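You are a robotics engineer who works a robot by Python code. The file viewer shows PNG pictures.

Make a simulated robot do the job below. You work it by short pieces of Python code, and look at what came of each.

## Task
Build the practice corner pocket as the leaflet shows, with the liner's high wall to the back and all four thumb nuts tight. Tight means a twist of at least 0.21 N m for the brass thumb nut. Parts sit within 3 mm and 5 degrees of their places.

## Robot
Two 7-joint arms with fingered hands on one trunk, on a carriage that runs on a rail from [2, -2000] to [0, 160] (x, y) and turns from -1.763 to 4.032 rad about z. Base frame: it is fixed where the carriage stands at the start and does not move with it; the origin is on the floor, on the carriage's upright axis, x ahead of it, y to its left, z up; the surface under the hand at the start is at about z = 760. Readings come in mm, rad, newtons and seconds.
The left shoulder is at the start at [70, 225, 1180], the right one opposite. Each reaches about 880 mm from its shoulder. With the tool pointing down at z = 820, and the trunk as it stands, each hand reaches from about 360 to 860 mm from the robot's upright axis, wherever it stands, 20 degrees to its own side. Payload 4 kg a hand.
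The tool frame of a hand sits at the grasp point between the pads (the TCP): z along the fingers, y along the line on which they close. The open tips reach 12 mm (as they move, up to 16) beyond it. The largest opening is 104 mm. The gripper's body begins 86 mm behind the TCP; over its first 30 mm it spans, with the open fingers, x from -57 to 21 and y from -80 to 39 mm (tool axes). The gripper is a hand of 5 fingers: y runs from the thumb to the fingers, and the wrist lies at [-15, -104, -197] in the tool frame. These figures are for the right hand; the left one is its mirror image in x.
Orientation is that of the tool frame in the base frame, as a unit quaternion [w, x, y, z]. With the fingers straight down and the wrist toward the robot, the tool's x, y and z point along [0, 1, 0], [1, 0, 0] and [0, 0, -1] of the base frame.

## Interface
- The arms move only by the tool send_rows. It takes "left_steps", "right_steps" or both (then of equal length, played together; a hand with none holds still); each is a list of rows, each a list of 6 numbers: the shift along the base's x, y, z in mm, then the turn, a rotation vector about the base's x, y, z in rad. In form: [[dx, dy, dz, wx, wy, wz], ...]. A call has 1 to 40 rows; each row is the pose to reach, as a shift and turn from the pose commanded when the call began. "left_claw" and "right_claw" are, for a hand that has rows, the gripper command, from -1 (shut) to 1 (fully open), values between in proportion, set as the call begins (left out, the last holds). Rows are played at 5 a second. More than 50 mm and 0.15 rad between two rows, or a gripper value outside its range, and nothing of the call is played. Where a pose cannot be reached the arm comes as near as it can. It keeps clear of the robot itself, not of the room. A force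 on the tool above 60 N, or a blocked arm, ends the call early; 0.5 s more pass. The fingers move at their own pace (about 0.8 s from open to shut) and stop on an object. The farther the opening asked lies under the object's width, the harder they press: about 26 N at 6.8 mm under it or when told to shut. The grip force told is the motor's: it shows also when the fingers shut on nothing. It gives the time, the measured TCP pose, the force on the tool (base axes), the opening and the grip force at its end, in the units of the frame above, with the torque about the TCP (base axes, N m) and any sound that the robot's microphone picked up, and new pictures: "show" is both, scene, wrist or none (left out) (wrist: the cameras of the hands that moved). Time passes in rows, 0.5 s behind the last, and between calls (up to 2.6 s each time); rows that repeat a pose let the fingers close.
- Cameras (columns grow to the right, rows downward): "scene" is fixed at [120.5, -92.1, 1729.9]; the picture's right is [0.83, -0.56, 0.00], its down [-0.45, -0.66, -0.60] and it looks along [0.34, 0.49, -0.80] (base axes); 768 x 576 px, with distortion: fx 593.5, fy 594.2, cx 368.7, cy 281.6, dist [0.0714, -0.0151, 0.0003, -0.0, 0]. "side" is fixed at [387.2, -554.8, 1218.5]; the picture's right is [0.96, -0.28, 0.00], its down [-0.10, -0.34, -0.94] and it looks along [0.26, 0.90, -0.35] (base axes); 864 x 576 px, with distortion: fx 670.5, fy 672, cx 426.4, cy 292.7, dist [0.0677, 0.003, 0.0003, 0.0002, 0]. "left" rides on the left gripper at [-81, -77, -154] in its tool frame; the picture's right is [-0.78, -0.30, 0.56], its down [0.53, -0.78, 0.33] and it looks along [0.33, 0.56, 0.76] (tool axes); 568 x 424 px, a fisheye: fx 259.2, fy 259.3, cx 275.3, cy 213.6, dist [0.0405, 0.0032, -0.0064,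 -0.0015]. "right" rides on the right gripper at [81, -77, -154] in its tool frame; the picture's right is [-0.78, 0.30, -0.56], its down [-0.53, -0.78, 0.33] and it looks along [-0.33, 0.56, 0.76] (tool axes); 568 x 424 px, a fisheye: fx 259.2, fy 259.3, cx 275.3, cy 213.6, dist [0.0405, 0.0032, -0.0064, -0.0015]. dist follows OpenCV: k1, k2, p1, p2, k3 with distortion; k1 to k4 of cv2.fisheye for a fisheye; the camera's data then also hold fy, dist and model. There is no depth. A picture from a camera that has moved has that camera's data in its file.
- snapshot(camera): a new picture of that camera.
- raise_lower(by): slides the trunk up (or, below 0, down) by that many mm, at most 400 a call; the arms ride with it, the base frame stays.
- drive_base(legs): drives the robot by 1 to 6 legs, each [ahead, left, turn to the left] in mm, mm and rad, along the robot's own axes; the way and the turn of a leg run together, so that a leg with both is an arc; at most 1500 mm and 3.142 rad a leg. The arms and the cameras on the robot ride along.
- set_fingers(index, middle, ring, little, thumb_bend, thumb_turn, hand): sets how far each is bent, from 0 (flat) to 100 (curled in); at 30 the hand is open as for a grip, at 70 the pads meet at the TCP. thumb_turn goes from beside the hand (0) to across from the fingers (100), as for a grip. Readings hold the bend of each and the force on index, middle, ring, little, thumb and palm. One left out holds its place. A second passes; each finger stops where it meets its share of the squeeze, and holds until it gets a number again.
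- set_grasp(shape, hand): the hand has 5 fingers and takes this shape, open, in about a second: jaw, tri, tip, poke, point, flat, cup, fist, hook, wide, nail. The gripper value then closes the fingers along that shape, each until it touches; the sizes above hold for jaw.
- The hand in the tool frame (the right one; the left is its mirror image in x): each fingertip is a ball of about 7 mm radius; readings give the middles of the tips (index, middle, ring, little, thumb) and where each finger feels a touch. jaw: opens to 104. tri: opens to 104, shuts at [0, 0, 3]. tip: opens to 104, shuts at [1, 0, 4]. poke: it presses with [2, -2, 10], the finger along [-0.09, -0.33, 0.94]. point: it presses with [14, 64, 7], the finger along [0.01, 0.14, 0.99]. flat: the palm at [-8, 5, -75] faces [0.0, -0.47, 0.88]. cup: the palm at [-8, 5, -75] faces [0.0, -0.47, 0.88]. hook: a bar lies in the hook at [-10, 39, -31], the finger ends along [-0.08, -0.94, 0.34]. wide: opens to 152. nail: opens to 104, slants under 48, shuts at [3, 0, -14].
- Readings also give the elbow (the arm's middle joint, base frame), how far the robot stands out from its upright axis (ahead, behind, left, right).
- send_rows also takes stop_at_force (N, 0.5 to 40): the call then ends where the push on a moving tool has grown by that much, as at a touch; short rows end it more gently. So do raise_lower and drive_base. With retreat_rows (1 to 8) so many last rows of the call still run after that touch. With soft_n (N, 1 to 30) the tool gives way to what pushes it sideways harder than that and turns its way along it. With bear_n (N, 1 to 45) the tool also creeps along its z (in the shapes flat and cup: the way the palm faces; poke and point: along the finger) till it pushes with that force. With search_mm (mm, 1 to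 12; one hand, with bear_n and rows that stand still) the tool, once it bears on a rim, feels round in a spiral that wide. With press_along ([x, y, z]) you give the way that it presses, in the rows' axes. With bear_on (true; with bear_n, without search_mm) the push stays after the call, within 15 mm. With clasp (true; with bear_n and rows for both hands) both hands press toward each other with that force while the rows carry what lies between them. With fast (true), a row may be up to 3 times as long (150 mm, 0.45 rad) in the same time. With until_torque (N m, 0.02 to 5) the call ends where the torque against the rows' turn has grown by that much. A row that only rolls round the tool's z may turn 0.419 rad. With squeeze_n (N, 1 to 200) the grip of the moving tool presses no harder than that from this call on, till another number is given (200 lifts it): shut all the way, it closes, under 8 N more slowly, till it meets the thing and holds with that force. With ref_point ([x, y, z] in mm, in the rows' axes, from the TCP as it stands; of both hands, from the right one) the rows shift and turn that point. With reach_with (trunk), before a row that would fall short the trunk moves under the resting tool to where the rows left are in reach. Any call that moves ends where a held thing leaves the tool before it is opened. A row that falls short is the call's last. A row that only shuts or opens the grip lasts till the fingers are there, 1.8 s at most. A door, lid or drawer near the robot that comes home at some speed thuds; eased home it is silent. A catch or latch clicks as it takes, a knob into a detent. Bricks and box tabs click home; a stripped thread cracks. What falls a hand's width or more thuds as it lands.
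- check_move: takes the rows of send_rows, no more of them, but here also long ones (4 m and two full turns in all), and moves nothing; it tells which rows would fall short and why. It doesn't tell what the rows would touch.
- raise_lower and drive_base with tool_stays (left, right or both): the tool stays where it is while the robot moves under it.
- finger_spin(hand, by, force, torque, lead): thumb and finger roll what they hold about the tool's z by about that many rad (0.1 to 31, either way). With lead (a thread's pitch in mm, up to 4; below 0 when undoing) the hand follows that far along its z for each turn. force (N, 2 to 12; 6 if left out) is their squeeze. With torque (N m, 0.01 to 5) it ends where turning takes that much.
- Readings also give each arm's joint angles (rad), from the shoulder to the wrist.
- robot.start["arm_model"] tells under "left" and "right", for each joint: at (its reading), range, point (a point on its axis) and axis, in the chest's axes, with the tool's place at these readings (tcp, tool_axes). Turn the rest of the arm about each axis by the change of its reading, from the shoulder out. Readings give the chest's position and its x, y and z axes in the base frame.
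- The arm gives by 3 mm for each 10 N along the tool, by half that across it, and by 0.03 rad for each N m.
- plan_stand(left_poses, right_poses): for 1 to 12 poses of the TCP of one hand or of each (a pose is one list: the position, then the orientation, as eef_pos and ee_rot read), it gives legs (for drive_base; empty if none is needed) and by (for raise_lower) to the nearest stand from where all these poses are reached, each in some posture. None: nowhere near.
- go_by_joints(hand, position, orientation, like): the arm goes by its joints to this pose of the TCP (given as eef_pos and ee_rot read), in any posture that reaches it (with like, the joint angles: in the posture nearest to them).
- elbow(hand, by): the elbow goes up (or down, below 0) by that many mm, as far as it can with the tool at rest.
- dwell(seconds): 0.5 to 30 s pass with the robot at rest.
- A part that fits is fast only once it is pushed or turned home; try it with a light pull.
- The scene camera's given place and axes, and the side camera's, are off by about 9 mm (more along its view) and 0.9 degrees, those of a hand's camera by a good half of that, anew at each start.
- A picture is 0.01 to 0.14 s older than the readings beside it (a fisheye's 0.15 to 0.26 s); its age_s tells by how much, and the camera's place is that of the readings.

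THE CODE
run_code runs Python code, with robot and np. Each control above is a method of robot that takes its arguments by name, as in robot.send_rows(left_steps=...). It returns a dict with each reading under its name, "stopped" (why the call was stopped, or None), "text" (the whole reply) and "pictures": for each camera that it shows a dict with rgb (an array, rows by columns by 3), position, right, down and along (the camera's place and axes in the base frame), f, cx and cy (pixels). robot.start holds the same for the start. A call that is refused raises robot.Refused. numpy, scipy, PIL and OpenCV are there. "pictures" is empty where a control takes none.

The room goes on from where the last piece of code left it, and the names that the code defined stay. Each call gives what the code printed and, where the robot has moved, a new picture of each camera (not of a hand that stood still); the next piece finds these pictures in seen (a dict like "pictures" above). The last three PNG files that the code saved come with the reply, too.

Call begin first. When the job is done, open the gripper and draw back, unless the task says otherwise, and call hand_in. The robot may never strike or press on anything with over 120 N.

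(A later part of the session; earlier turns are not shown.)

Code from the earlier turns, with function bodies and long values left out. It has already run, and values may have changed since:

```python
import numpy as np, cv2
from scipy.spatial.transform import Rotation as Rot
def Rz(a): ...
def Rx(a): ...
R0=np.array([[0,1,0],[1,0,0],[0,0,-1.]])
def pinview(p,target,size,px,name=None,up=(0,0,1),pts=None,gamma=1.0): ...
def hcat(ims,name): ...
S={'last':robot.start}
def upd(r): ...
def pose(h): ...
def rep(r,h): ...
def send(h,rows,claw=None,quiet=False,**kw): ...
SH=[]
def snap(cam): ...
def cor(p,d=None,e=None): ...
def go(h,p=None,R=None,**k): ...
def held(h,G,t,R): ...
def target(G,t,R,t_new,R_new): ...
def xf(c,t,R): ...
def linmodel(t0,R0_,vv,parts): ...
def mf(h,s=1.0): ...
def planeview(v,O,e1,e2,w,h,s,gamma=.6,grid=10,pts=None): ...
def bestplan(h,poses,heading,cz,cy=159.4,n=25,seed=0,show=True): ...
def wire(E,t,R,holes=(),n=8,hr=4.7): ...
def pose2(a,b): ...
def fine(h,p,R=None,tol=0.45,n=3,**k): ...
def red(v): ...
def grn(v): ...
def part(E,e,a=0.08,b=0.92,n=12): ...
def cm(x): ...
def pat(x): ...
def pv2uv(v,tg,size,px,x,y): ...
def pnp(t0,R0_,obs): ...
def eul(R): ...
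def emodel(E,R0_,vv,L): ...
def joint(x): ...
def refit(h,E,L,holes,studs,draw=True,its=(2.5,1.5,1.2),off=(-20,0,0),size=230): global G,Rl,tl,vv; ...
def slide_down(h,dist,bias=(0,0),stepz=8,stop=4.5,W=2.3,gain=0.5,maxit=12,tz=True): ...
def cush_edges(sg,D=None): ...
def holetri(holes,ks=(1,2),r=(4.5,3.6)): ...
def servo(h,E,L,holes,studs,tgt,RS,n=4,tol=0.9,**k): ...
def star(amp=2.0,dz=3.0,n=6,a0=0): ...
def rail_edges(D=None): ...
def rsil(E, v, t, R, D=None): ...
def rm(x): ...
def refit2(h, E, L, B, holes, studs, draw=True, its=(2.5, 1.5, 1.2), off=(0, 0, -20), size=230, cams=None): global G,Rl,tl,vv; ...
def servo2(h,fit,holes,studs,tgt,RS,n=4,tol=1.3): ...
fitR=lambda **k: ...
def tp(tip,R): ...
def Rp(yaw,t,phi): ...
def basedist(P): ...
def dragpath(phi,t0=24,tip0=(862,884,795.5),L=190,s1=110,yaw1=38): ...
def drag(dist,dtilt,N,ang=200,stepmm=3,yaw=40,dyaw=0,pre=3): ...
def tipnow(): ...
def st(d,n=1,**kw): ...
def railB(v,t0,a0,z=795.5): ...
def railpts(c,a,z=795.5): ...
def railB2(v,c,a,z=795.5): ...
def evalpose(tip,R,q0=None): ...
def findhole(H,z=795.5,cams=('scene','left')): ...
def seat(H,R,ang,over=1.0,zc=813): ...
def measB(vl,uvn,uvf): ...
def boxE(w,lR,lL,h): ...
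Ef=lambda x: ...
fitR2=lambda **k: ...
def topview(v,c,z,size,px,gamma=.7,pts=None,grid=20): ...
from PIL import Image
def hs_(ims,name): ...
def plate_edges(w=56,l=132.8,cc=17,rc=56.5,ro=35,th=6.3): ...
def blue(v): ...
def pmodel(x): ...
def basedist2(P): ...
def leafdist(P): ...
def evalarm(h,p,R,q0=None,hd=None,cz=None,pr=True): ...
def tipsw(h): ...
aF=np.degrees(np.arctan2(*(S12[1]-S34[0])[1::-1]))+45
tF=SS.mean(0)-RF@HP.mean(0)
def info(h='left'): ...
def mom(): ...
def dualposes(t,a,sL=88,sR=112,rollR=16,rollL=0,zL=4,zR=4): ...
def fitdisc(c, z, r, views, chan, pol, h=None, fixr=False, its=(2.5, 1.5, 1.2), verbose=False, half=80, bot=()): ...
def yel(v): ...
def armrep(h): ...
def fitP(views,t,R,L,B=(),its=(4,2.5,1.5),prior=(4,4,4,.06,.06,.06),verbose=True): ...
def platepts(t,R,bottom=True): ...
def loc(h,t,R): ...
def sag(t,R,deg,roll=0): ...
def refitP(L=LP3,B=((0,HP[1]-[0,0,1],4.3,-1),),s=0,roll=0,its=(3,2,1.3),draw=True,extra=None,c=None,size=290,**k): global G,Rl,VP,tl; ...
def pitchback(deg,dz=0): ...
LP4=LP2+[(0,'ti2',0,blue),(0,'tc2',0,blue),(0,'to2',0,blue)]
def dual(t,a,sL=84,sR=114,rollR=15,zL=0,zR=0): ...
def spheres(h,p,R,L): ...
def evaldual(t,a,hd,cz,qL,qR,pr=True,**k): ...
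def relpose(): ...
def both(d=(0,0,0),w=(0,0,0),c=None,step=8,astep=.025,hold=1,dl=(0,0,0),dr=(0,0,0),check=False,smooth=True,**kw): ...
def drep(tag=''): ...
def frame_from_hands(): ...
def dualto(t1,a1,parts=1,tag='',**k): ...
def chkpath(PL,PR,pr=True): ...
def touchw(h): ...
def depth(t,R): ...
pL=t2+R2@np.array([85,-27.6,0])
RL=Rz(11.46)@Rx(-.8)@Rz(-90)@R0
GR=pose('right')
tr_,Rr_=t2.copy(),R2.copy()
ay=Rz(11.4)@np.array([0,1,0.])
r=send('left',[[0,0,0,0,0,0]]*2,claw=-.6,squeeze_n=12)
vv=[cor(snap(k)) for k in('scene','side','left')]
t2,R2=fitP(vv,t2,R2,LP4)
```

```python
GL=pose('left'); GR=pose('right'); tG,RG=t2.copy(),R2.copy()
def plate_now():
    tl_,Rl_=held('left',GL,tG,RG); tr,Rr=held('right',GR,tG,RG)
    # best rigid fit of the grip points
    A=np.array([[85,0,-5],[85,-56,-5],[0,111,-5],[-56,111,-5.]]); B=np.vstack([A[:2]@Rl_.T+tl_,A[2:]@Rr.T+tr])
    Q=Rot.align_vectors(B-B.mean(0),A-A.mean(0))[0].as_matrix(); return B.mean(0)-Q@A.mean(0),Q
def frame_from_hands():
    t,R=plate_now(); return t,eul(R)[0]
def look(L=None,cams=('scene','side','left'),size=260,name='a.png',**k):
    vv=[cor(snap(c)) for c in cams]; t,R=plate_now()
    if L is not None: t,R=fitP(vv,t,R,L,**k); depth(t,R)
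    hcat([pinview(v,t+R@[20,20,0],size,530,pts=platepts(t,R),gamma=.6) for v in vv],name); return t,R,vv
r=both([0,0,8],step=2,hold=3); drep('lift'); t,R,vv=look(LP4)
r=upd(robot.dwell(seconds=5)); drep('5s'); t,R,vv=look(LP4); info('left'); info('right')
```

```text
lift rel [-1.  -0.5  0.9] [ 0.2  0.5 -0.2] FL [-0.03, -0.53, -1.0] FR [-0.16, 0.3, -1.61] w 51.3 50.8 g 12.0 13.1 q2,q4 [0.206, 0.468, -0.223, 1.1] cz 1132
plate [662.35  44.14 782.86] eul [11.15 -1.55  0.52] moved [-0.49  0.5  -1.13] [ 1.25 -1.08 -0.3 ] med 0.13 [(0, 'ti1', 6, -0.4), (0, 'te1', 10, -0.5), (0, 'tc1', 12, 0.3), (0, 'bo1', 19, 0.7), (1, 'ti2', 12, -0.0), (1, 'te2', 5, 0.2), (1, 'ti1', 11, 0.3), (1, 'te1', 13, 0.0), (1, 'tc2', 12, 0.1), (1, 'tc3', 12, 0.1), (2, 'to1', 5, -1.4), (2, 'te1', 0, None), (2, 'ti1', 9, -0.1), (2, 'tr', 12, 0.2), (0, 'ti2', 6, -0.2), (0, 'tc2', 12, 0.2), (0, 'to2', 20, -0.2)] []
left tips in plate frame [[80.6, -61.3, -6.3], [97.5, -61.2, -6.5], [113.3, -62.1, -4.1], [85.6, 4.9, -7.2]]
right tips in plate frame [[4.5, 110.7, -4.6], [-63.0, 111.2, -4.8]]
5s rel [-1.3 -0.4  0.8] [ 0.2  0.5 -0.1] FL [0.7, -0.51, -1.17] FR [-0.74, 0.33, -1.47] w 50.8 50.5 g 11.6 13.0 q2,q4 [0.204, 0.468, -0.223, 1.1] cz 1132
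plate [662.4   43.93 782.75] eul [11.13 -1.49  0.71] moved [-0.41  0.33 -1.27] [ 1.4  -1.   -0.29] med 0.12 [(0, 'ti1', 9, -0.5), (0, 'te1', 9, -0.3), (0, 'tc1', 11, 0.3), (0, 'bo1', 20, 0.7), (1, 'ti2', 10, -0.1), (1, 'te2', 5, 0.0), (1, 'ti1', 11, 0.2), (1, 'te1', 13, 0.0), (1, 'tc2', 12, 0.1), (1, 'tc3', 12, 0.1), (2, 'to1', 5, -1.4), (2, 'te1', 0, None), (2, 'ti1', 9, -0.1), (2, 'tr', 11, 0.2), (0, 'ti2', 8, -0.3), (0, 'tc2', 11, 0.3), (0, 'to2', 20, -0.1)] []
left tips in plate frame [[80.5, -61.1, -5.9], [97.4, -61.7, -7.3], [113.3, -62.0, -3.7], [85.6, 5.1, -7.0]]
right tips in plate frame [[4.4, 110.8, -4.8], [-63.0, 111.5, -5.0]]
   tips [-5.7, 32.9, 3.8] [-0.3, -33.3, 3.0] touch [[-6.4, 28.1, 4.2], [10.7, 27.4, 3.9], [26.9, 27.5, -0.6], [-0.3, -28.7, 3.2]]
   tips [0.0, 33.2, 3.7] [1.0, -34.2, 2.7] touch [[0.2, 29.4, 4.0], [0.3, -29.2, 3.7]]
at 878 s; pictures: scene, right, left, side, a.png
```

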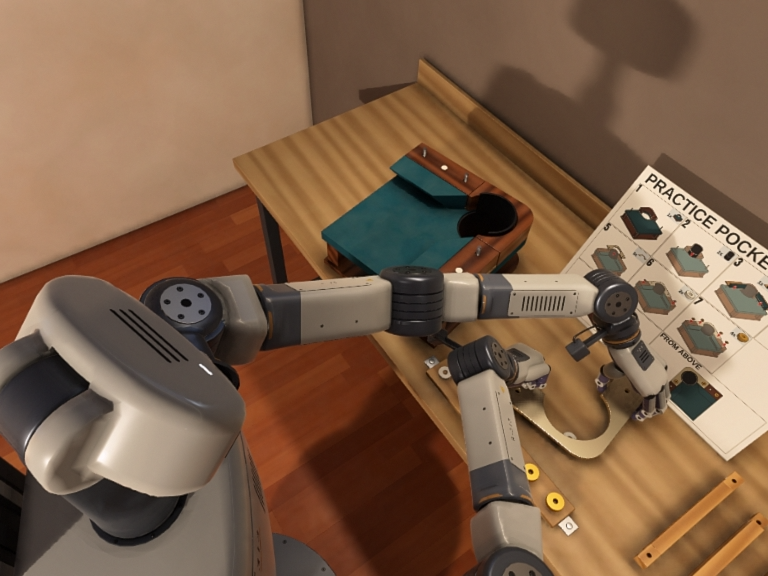

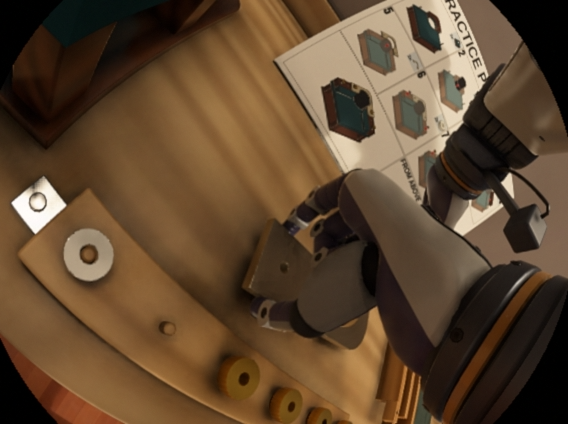

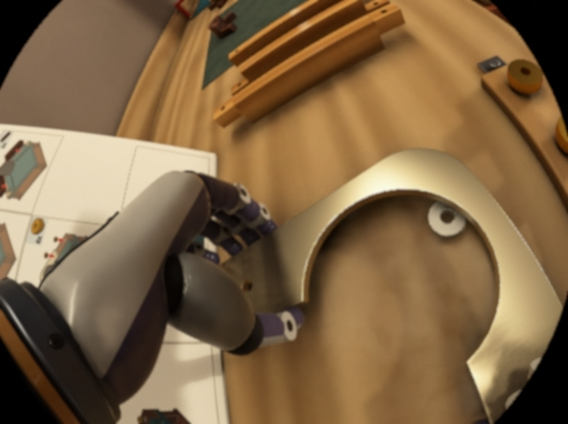

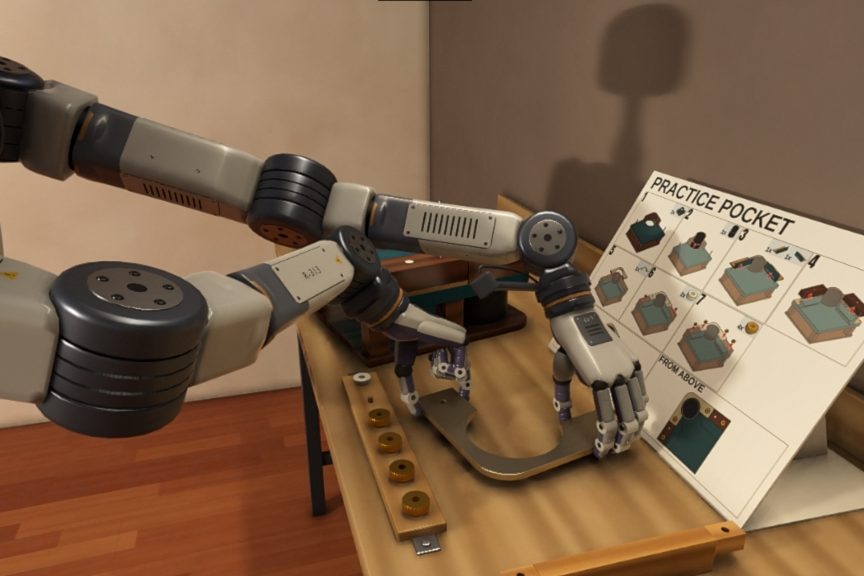

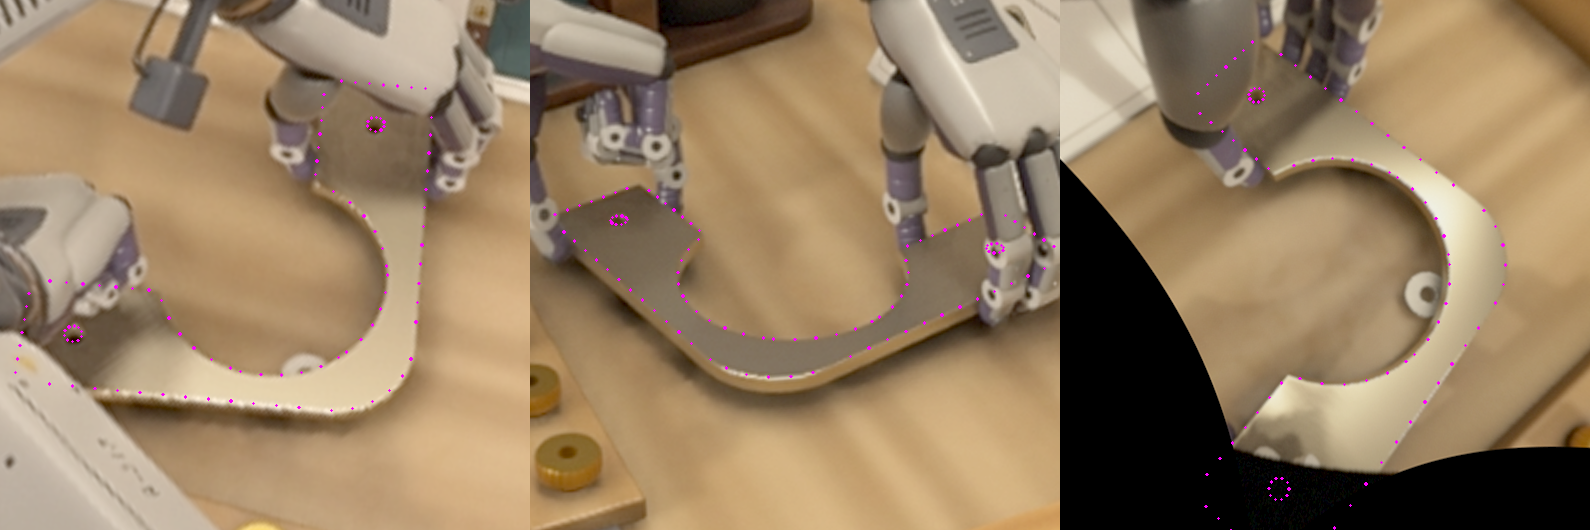

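```python
GL=pose('left'); GR=pose('right'); tG,RG=t.copy(),R.copy()
print(both([0,0,16],step=4,check=True)['text'].split('\n')[0])
r=both([0,0,16],step=4,hold=1); drep('up')
t,R=plate_now()
c=both([0,0,30],[0,0,np.radians(9)],c=t,step=5,check=True)['text'].split('\n')[0]; print(c)
if c.startswith('every'):
    r=both([0,0,30],[0,0,np.radians(9)],c=t,step=5,hold=2); drep('turn')
t,R,vv=look(LP4); info('left'); info('right')
```

```text
every row is in reach
up rel [-0.2 -1.9  0.5] [ 0.1  0.5 -0.1] FL [0.9, -0.5, -1.5] FR [-0.9, 1.6, -0.7] w 50.6 50.5 g 12.3 12.9 q2,q4 [0.23, 0.531, -0.218, 1.126] cz 1132
every row is in reach
turn rel [ 0.3 -3.1  1.5] [0.3 0.4 0.1] FL [2.18, -0.53, -0.81] FR [-1.5, 0.43, -1.65] w 51.0 50.5 g 12.0 13.0 q2,q4 [0.354, 0.813, -0.106, 1.312] cz 1132
plate [662.48  43.81 828.65] eul [20.58 -1.45  0.65] moved [ 1.64 -1.21  0.14] [0.09 0.35 1.17] med 0.14 [(0, 'ti1', 10, -0.3), (0, 'te1', 9, 0.5), (0, 'tc1', 10, 0.4), (0, 'bo1', 19, 1.2), (1, 'ti2', 11, 0.0), (1, 'te2', 4, 0.2), (1, 'ti1', 8, 0.1), (1, 'te1', 12, 0.0), (1, 'tc2', 12, 0.2), (1, 'tc3', 12, -0.1), (2, 'to1', 14, -0.6), (2, 'te1', 0, None), (2, 'ti1', 8, -0.2), (2, 'tr', 7, 0.2), (0, 'ti2', 8, -0.2), (0, 'tc2', 12, 0.3), (0, 'to2', 23, 0.1)] []
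left tips in plate frame [[78.9, -61.6, -5.5], [95.3, -61.7, -5.5], [112.2, -63.3, -2.0], [84.9, 6.5, -7.3]]
right tips in plate frame [[5.3, 113.3, -5.5], [-61.7, 113.3, -5.9]]
   tips [-5.7, 32.9, 3.8] [0.2, -35.3, 3.7] touch [[-6.1, 27.8, 4.0], [10.6, 28.0, 4.5], [28.6, 28.3, 0.3], [0.2, -29.1, 3.2]]
   tips [0.0, 33.2, 3.7] [-0.2, -33.8, 3.1] touch [[0.0, 28.3, 4.2], [1.7, -29.4, 3.4]]
at 882 s; pictures: scene, right, left, side, a.png
```

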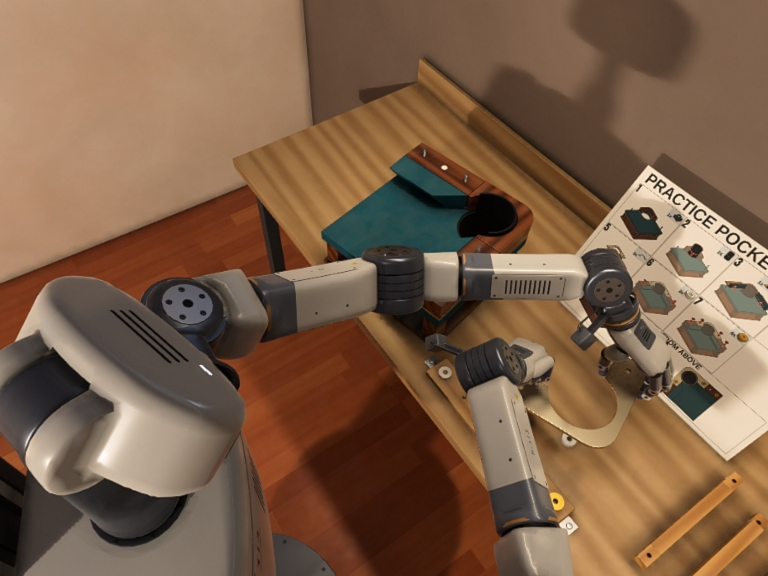

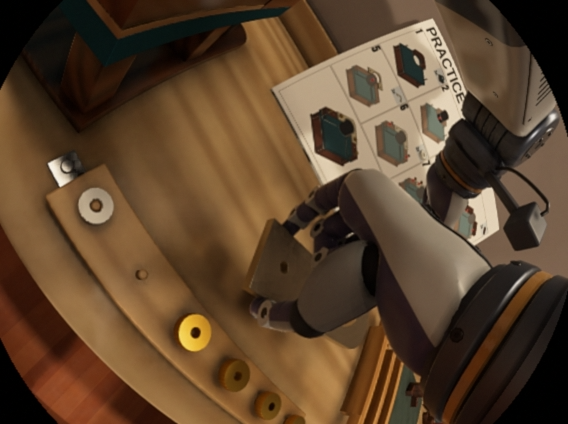

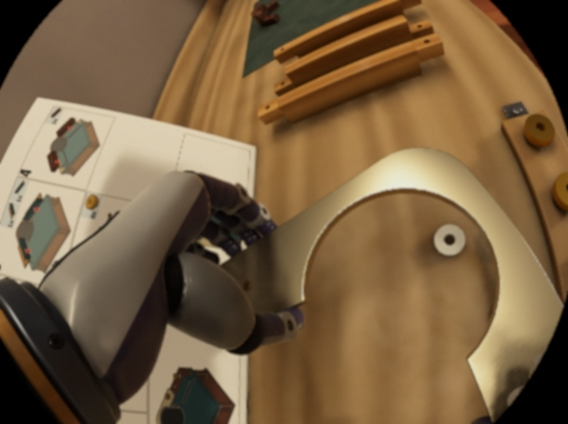

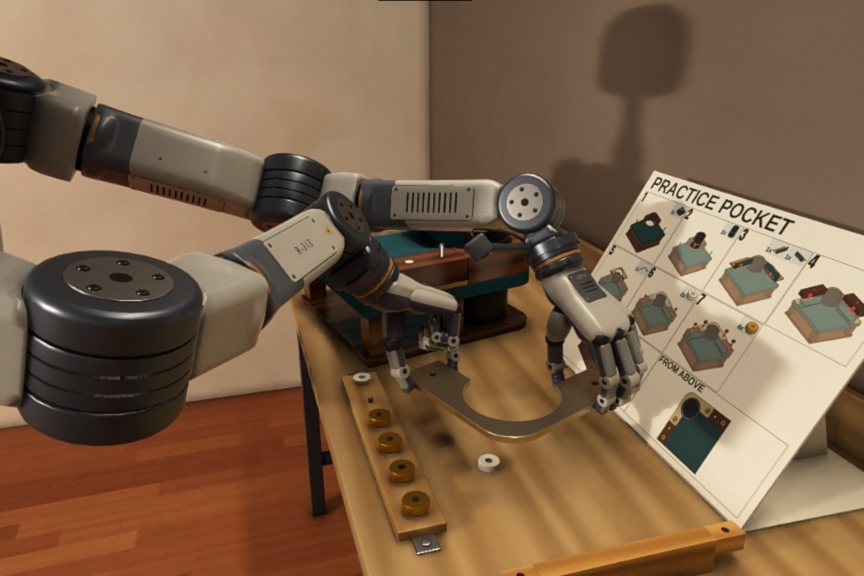

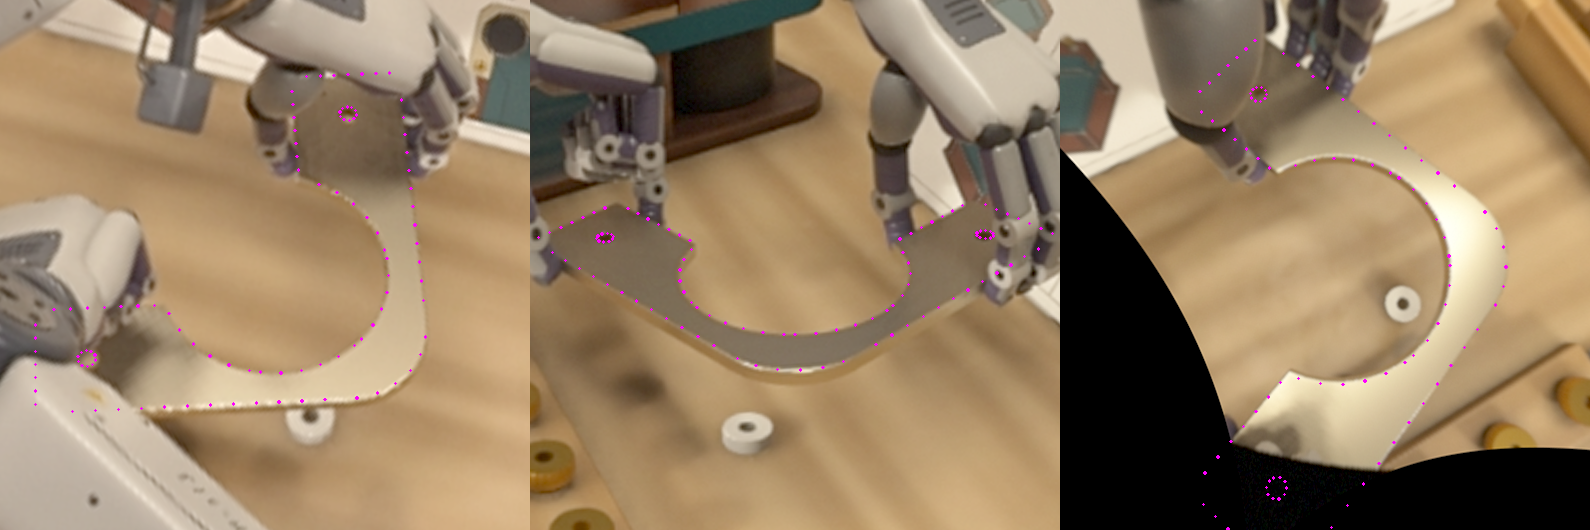

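```python
def fint():
    r=S['last']; FL=np.array(r.get('left_mean force',r['left_force'])); FR=np.array(r.get('right_mean force',r['right_force'])); f=(FL-FR)/2; f[2]=0; return f
def seg2(d,w=(0,0,0),tag='',g=.2,step=7,astep=.025,c=None,**k):
    t,R=plate_now(); f=fint(); f=f*(np.linalg.norm(f)>.8); c=t if c is None else c
    ch=both(d,w,c=c,step=step,astep=astep,check=True,dl=g*f,dr=-g*f)['text'].split('\n')[0]
    assert ch.startswith('every'),ch
    r=both(d,w,c=c,step=step,astep=astep,hold=3,dl=g*f,dr=-g*f,**k); drep(tag)
    return r
GL=pose('left'); GR=pose('right'); tG,RG=t.copy(),R.copy()
for i in range(3):
    r=seg2([0,0,44],tag='up%d'%i)
    assert not r['stopped'] and np.linalg.norm(fint())<5
t,R,vv=look(LP4); info('left'); info('right')
```

```text
up0 rel [-1.1 -0.8 -0.7] [0.2 0.4 0.3] FL [0.28, -0.21, -0.91] FR [-0.12, 0.23, -2.2] w 51.0 50.5 g 11.8 12.9 q2,q4 [0.379, 0.859, -0.101, 1.351] cz 1135
up1 rel [-0.1 -1.3 -0.5] [0.2 0.4 0.3] FL [0.0, -0.27, -1.03] FR [-0.31, 0.45, -1.67] w 50.9 50.4 g 11.4 12.8 q2,q4 [0.386, 0.888, -0.098, 1.375] cz 1129
up2 rel [ 0.4 -3.8  1.1] [0.3 0.4 0.2] FL [-1.05, 0.95, -1.02] FR [1.11, -0.54, -1.7] w 50.9 50.4 g 12.1 13.0 q2,q4 [0.391, 0.888, -0.098, 1.377] cz 1138
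plate [662.83  43.5  960.03] eul [20.85 -1.17  0.86] moved [ 0.37 -0.52 -1.88] [0.03 0.24 0.32] med 0.21 [(0, 'ti1', 9, 0.1), (0, 'te1', 2, 0.3), (0, 'tc1', 9, 0.6), (0, 'bo1', 10, 1.2), (1, 'ti2', 10, -0.5), (1, 'te2', 9, 0.4), (1, 'ti1', 3, -1.4), (1, 'te1', 13, 0.2), (1, 'tc2', 2, -0.8), (1, 'tc3', 12, -0.0), (2, 'to1', 9, 0.4), (2, 'te1', 0, None), (2, 'ti1', 1, -2.3), (2, 'tr', 12, -0.1), (0, 'ti2', 10, -0.3), (0, 'tc2', 12, 0.4), (0, 'to2', 22, -0.3)] []
left tips in plate frame [[78.7, -61.7, -3.1], [95.1, -61.7, -3.1], [111.2, -62.6, -0.0], [84.9, 6.5, -5.2]]
right tips in plate frame [[5.7, 114.1, -3.7], [-61.3, 114.5, -4.6]]
   tips [-5.7, 32.9, 3.8] [0.2, -35.3, 3.7] touch [[-6.1, 27.1, 4.4], [11.3, 28.3, 3.6], [27.4, 27.1, -0.4], [-0.4, -30.2, 3.2]]
   tips [0.0, 33.2, 3.7] [-0.2, -33.8, 3.1] touch [[0.0, 28.7, 4.2], [-0.3, -29.3, 2.4]]
at 889 s; pictures: scene, right, left, side, a.png
```

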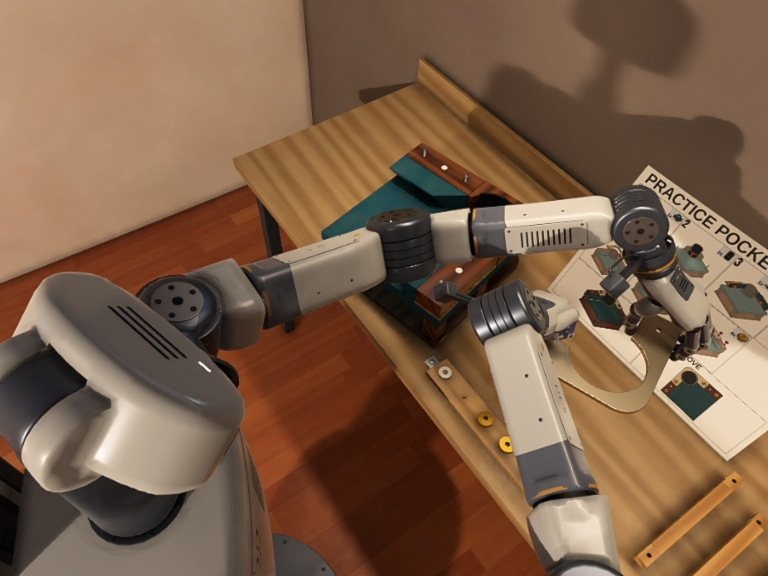

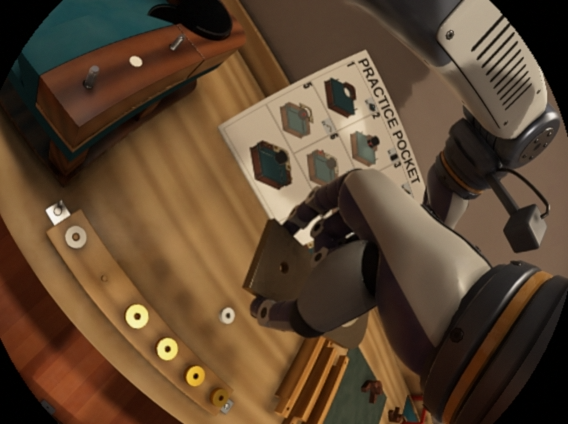

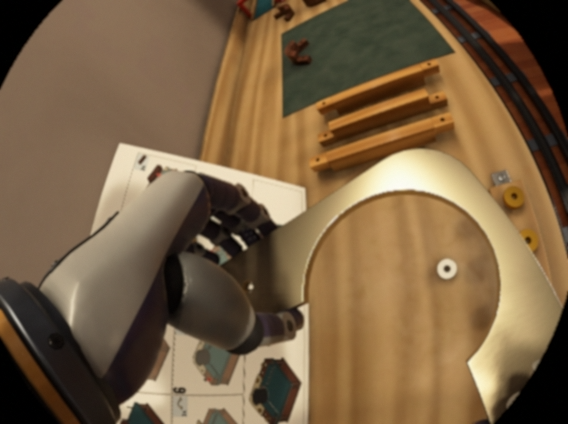

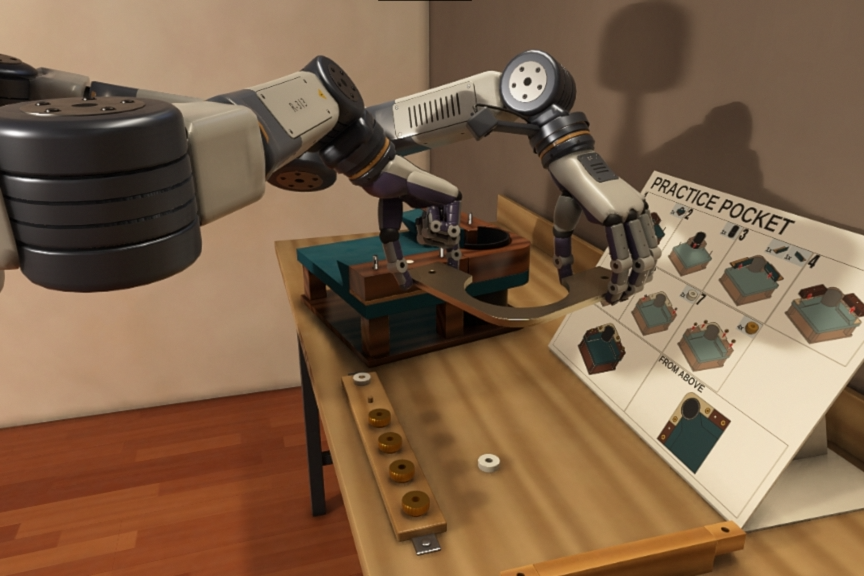

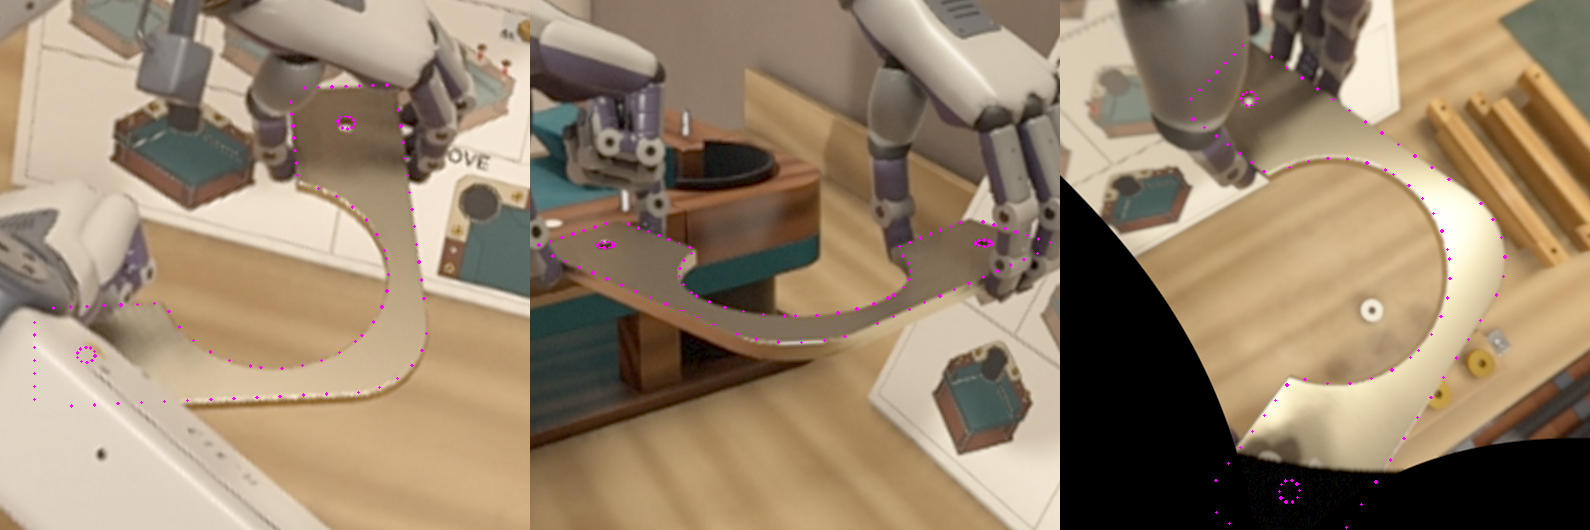

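```python
Ls=[p for p in SH if p['cam']=='left'][-7:]
def crop(p,x0,y0,w,h,s): return np.array(Image.fromarray((255*(p['rgb'][y0:y0+h,x0:x0+w]/255.)**.6).astype(np.uint8)).resize((w*s,h*s),Image.BICUBIC))
ims=[]
for p in (Ls[0],Ls[3],Ls[5],Ls[6]):
    im=crop(p,220,200,110,140,4)
    im[:,::80]=255; im[::80]=255; ims.append(im)
hs_(ims,'a.png')
```

```text
at 889 s; pictures: a.png
```

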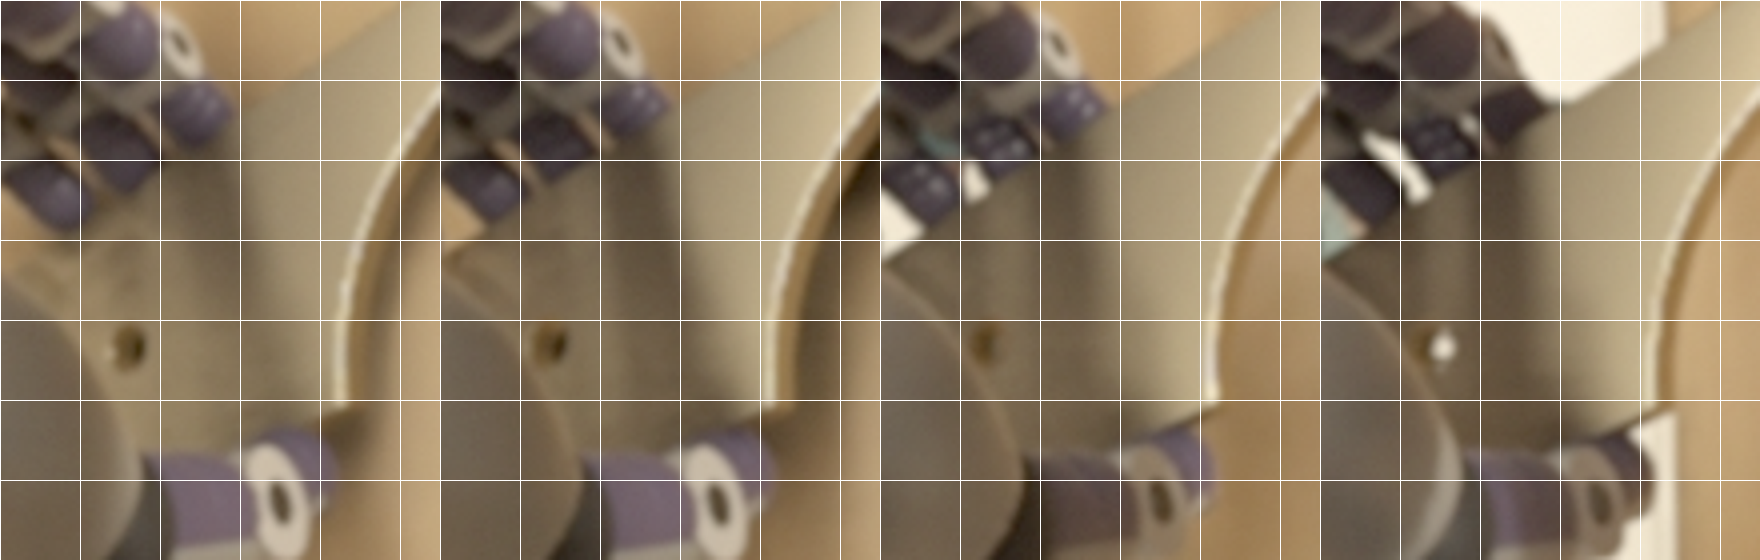

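```python
hd=S['last']['robot x, y, heading'][2]; print(hd)
r=upd(robot.drive_base(legs=[[0,0,0.11-hd]],stop_at_force=8)); print(r['stopped'],r['robot x, y, heading']); drep('drv')
r=both([0,0,0],hold=2); drep('h')
t,R,vv=look(None); print(t,eul(R)); info('left'); info('right')
```

```text
-0.363
None [0.7, 158.9, 0.111]
drv rel [ 1.1 -2.3  0.9] [0.3 0.4 0.3] FL [-1.6, 1.1, -1.7] FR [0.8, -0.8, -1.3] w 50.8 50.4 g 11.9 12.9 q2,q4 [0.391, 0.888, -0.098, 1.377] cz 1138
h rel [ 1.1 -2.3  1.1] [0.3 0.4 0.3] FL [-1.59, -0.01, -1.29] FR [1.68, -0.22, -1.48] w 50.8 50.4 g 11.8 13.0 q2,q4 [0.391, 0.888, -0.098, 1.377] cz 1138
[643.3  358.17 961.44] [47.82 -1.26  0.65]
   tips [-5.7, 32.9, 3.8] [0.2, -35.3, 3.7] touch [[-6.3, 27.6, 3.5], [10.4, 28.6, 4.6], [26.3, 28.2, 0.7], [0.0, -29.5, 3.2]]
   tips [0.0, 33.2, 3.7] [-0.2, -33.8, 3.1] touch [[-0.2, 29.3, 3.6], [-0.3, -29.1, 3.1]]
at 894 s; pictures: scene, right, left, side, a.png
```

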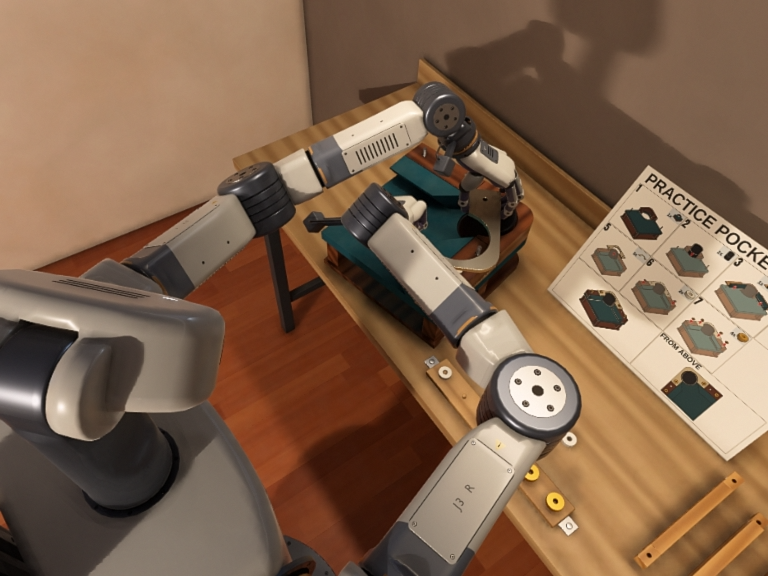

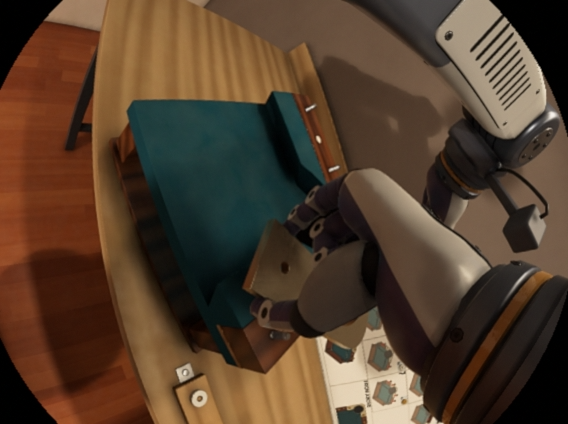

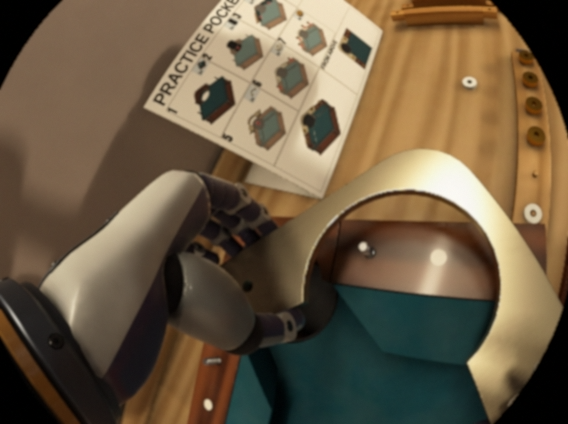

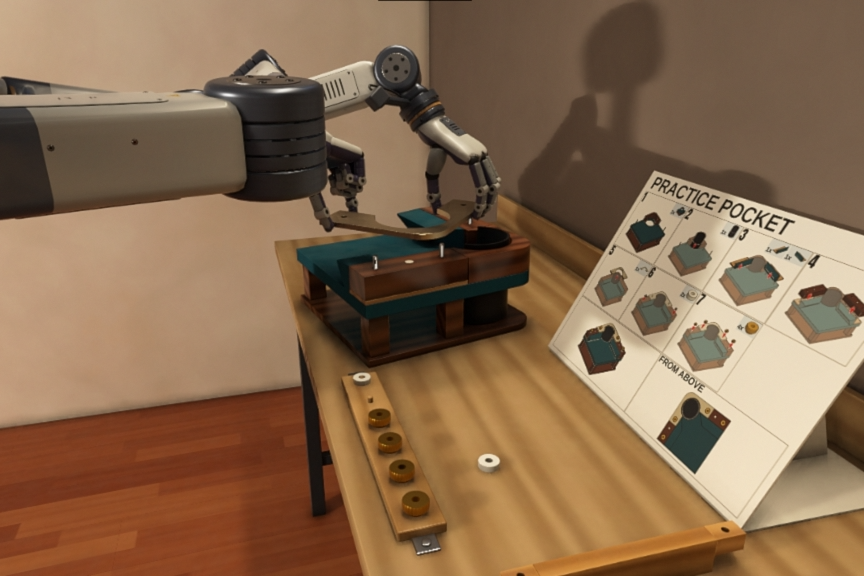

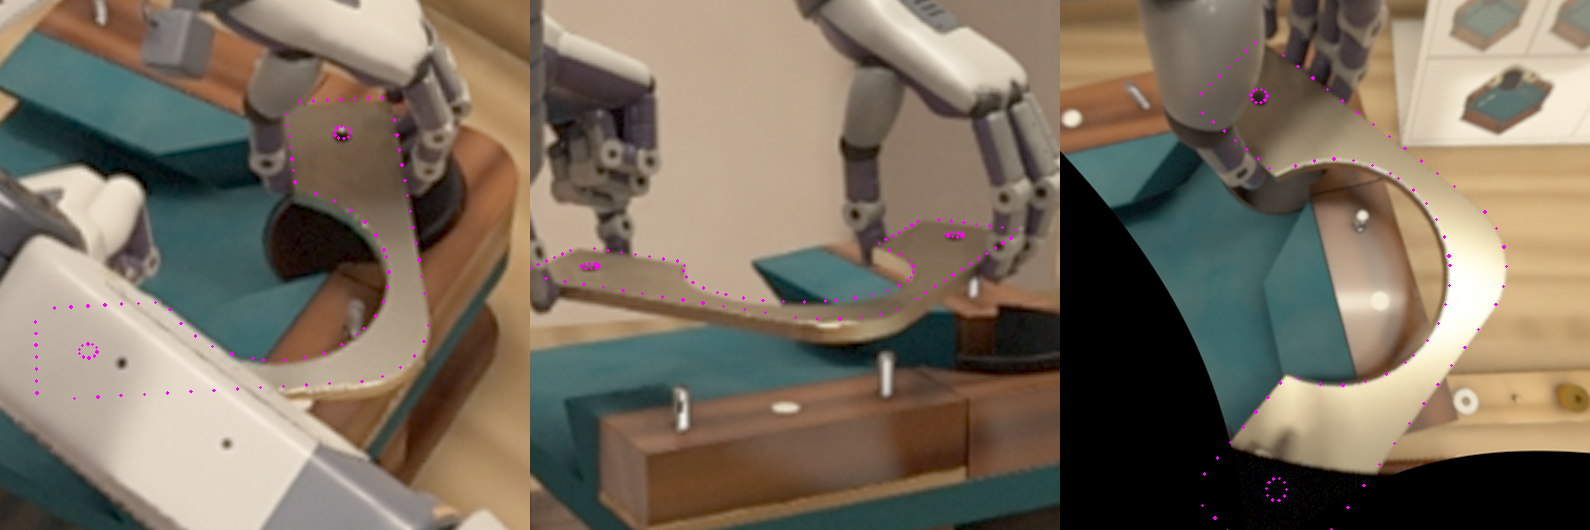

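```python
t,R=plate_now(); a=eul(R)[0]; D=np.r_[tF[:2],960]-t; A=np.radians(aF-a); print(D,np.degrees(A))
for i in range(3):
    r=seg2(D/6,[0,0,A/6],tag='m%d'%i,step=6,astep=.02)
    assert not r['stopped'] and np.linalg.norm(fint())<5
t,R,vv=look(None); print(t,eul(R)); info('left'); info('right')
```

```text
[137.94  52.28  -1.44] 54.54731852252323
m0 rel [-0.9 -1.5  0.6] [0.1 0.6 0.3] FL [0.08, -0.01, -1.64] FR [0.29, 0.29, -1.4] w 50.5 50.4 g 12.1 12.8 q2,q4 [0.393, 0.852, -0.035, 1.374] cz 1138
m1 rel [ 1.5 -1.5  1.5] [0.3 0.4 0.5] FL [1.31, 0.26, -1.18] FR [-0.65, -0.32, -0.94] w 50.5 50.4 g 11.7 13.0 q2,q4 [0.389, 0.82, 0.017, 1.34] cz 1138
m2 rel [-0.1 -1.6 -0.3] [0.3 0.6 0.7] FL [-0.08, 0.03, -1.08] FR [0.35, -0.09, -1.87] w 50.9 50.4 g 11.8 13.0 q2,q4 [0.38, 0.784, 0.051, 1.267] cz 1138
[712.63 385.05 959.93] [75.44 -1.17  0.87]
   tips [-5.7, 32.9, 3.8] [0.2, -35.3, 3.7] touch [[-6.2, 27.9, 3.9], [11.0, 28.0, 4.1], [26.6, 28.2, 0.2], [0.6, -29.4, 3.4]]
   tips [0.0, 33.2, 3.7] [-0.1, -33.9, 3.1] touch [[-0.5, 27.7, 3.8], [0.2, -28.9, 3.1]]
at 901 s; pictures: scene, right, left, side, a.png
```

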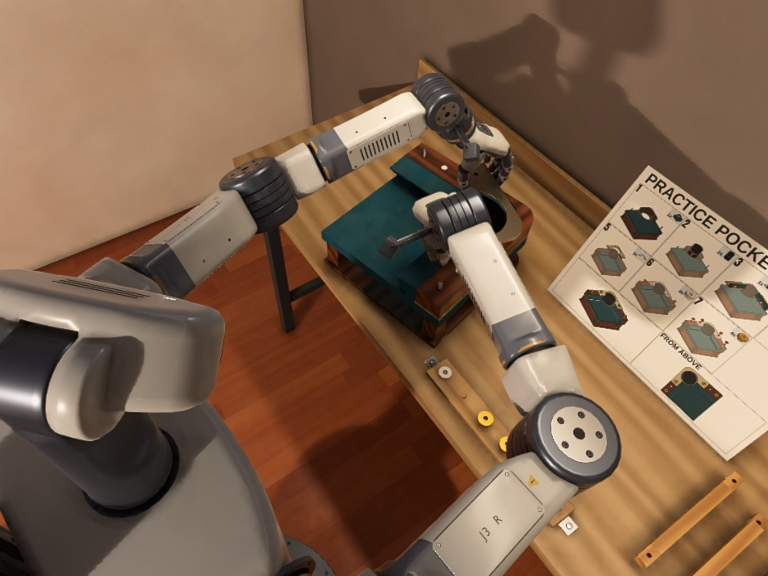

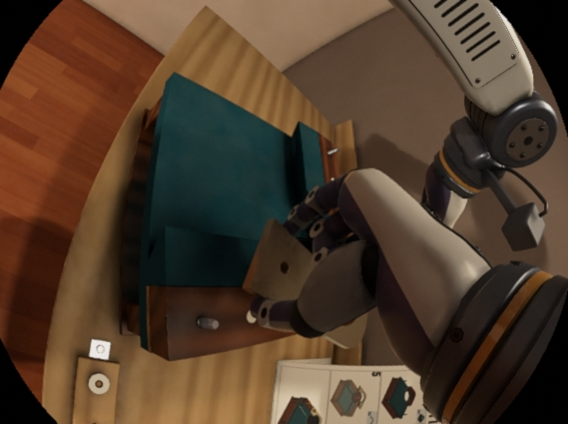

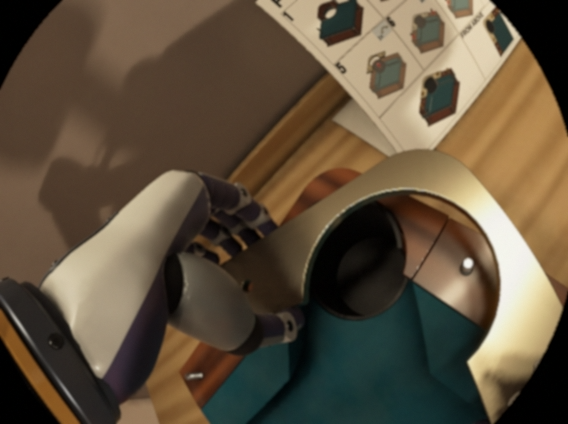

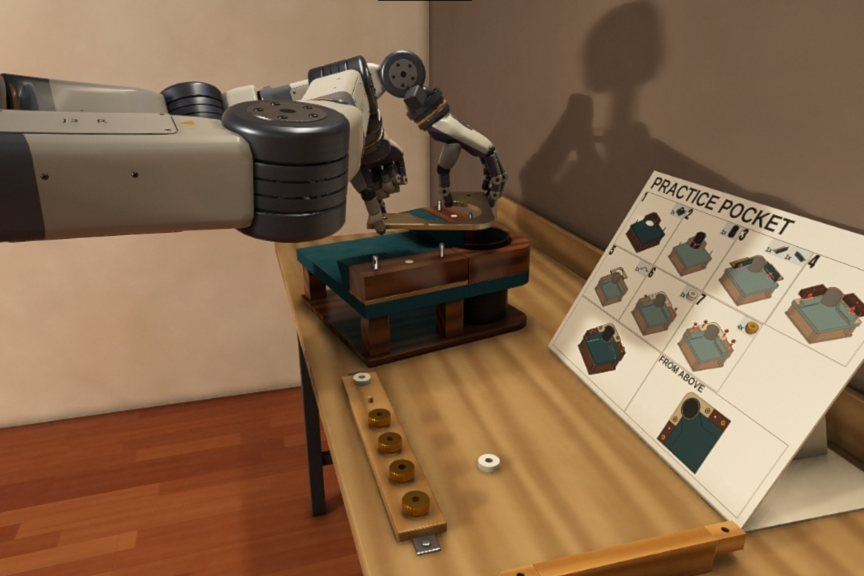

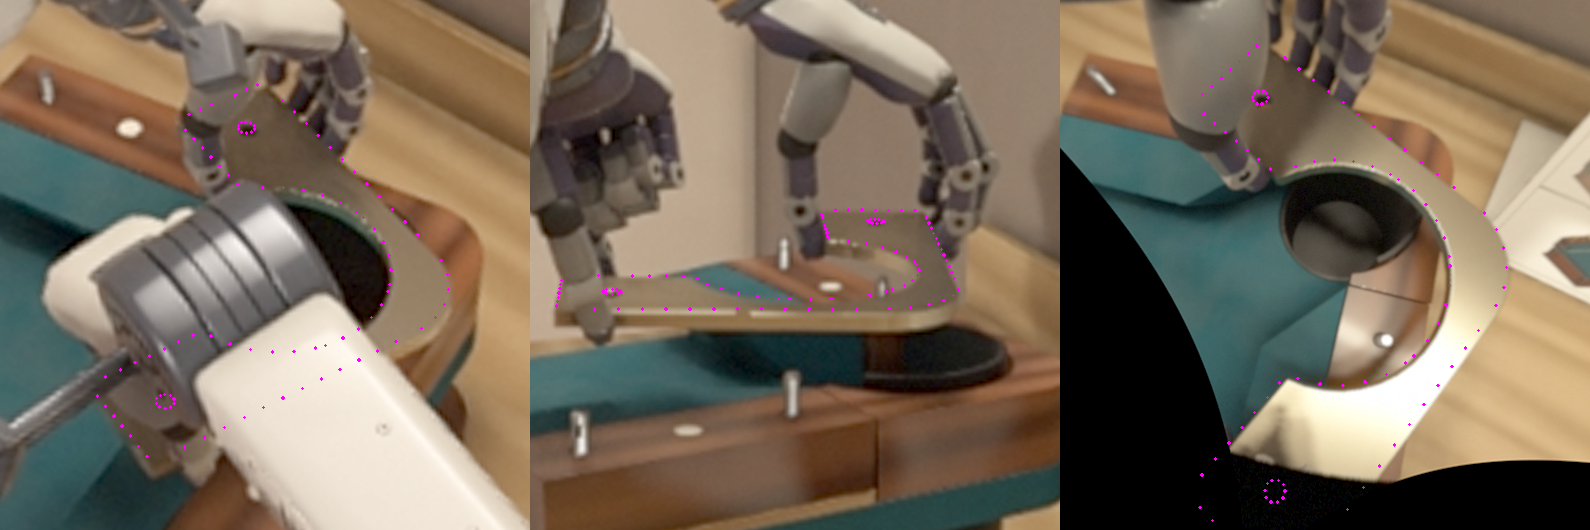

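```python
for i in range(3):
    t,R=plate_now(); a=eul(R)[0]; D=np.r_[tF[:2],955]-t; A=np.radians(aF-a)
    r=seg2(D/(3-i),[0,0,A/(3-i)],tag='m%d'%i,step=6,astep=.02)
    assert not r['stopped'] and np.linalg.norm(fint())<5
t,R,vv=look(None,cams=('right','side','left')); print(t,eul(R)); info('left'); info('right')
```

```text
m0 rel [ 1.1 -1.7 -0.6] [0.1 0.5 0.8] FL [-0.04, 0.24, -1.4] FR [-0.05, -0.51, -1.09] w 50.8 50.4 g 11.7 13.4 q2,q4 [0.361, 0.737, 0.056, 1.143] cz 1140
m1 rel [ 1.6 -3.   0.7] [0.3 0.7 0.4] FL [0.15, 0.07, -1.2] FR [0.12, -0.05, -1.42] w 50.8 50.4 g 11.5 13.1 q2,q4 [0.321, 0.653, 0.01, 0.935] cz 1140
m2 rel [ 0.2 -2.4  0.7] [0.2 0.6 0.2] FL [-0.42, 0.03, -1.3] FR [0.43, -0.17, -1.81] w 50.7 50.4 g 12.1 13.4 q2,q4 [0.271, 0.555, -0.099, 0.571] cz 1147
[780.81 409.39 955.25] [102.7   -1.36   1.12]
   tips [-6.5, 32.2, 4.4] [0.2, -35.3, 3.7] touch [[-5.7, 27.8, 3.9], [11.4, 28.4, 4.4], [26.6, 28.1, -0.1], [0.2, -29.3, 3.2]]
   tips [0.0, 33.2, 3.7] [1.2, -33.7, 2.2] touch [[0.5, 28.2, 3.9], [1.2, -29.1, 2.5]]
at 908 s; pictures: scene, right, left, side, a.png
```

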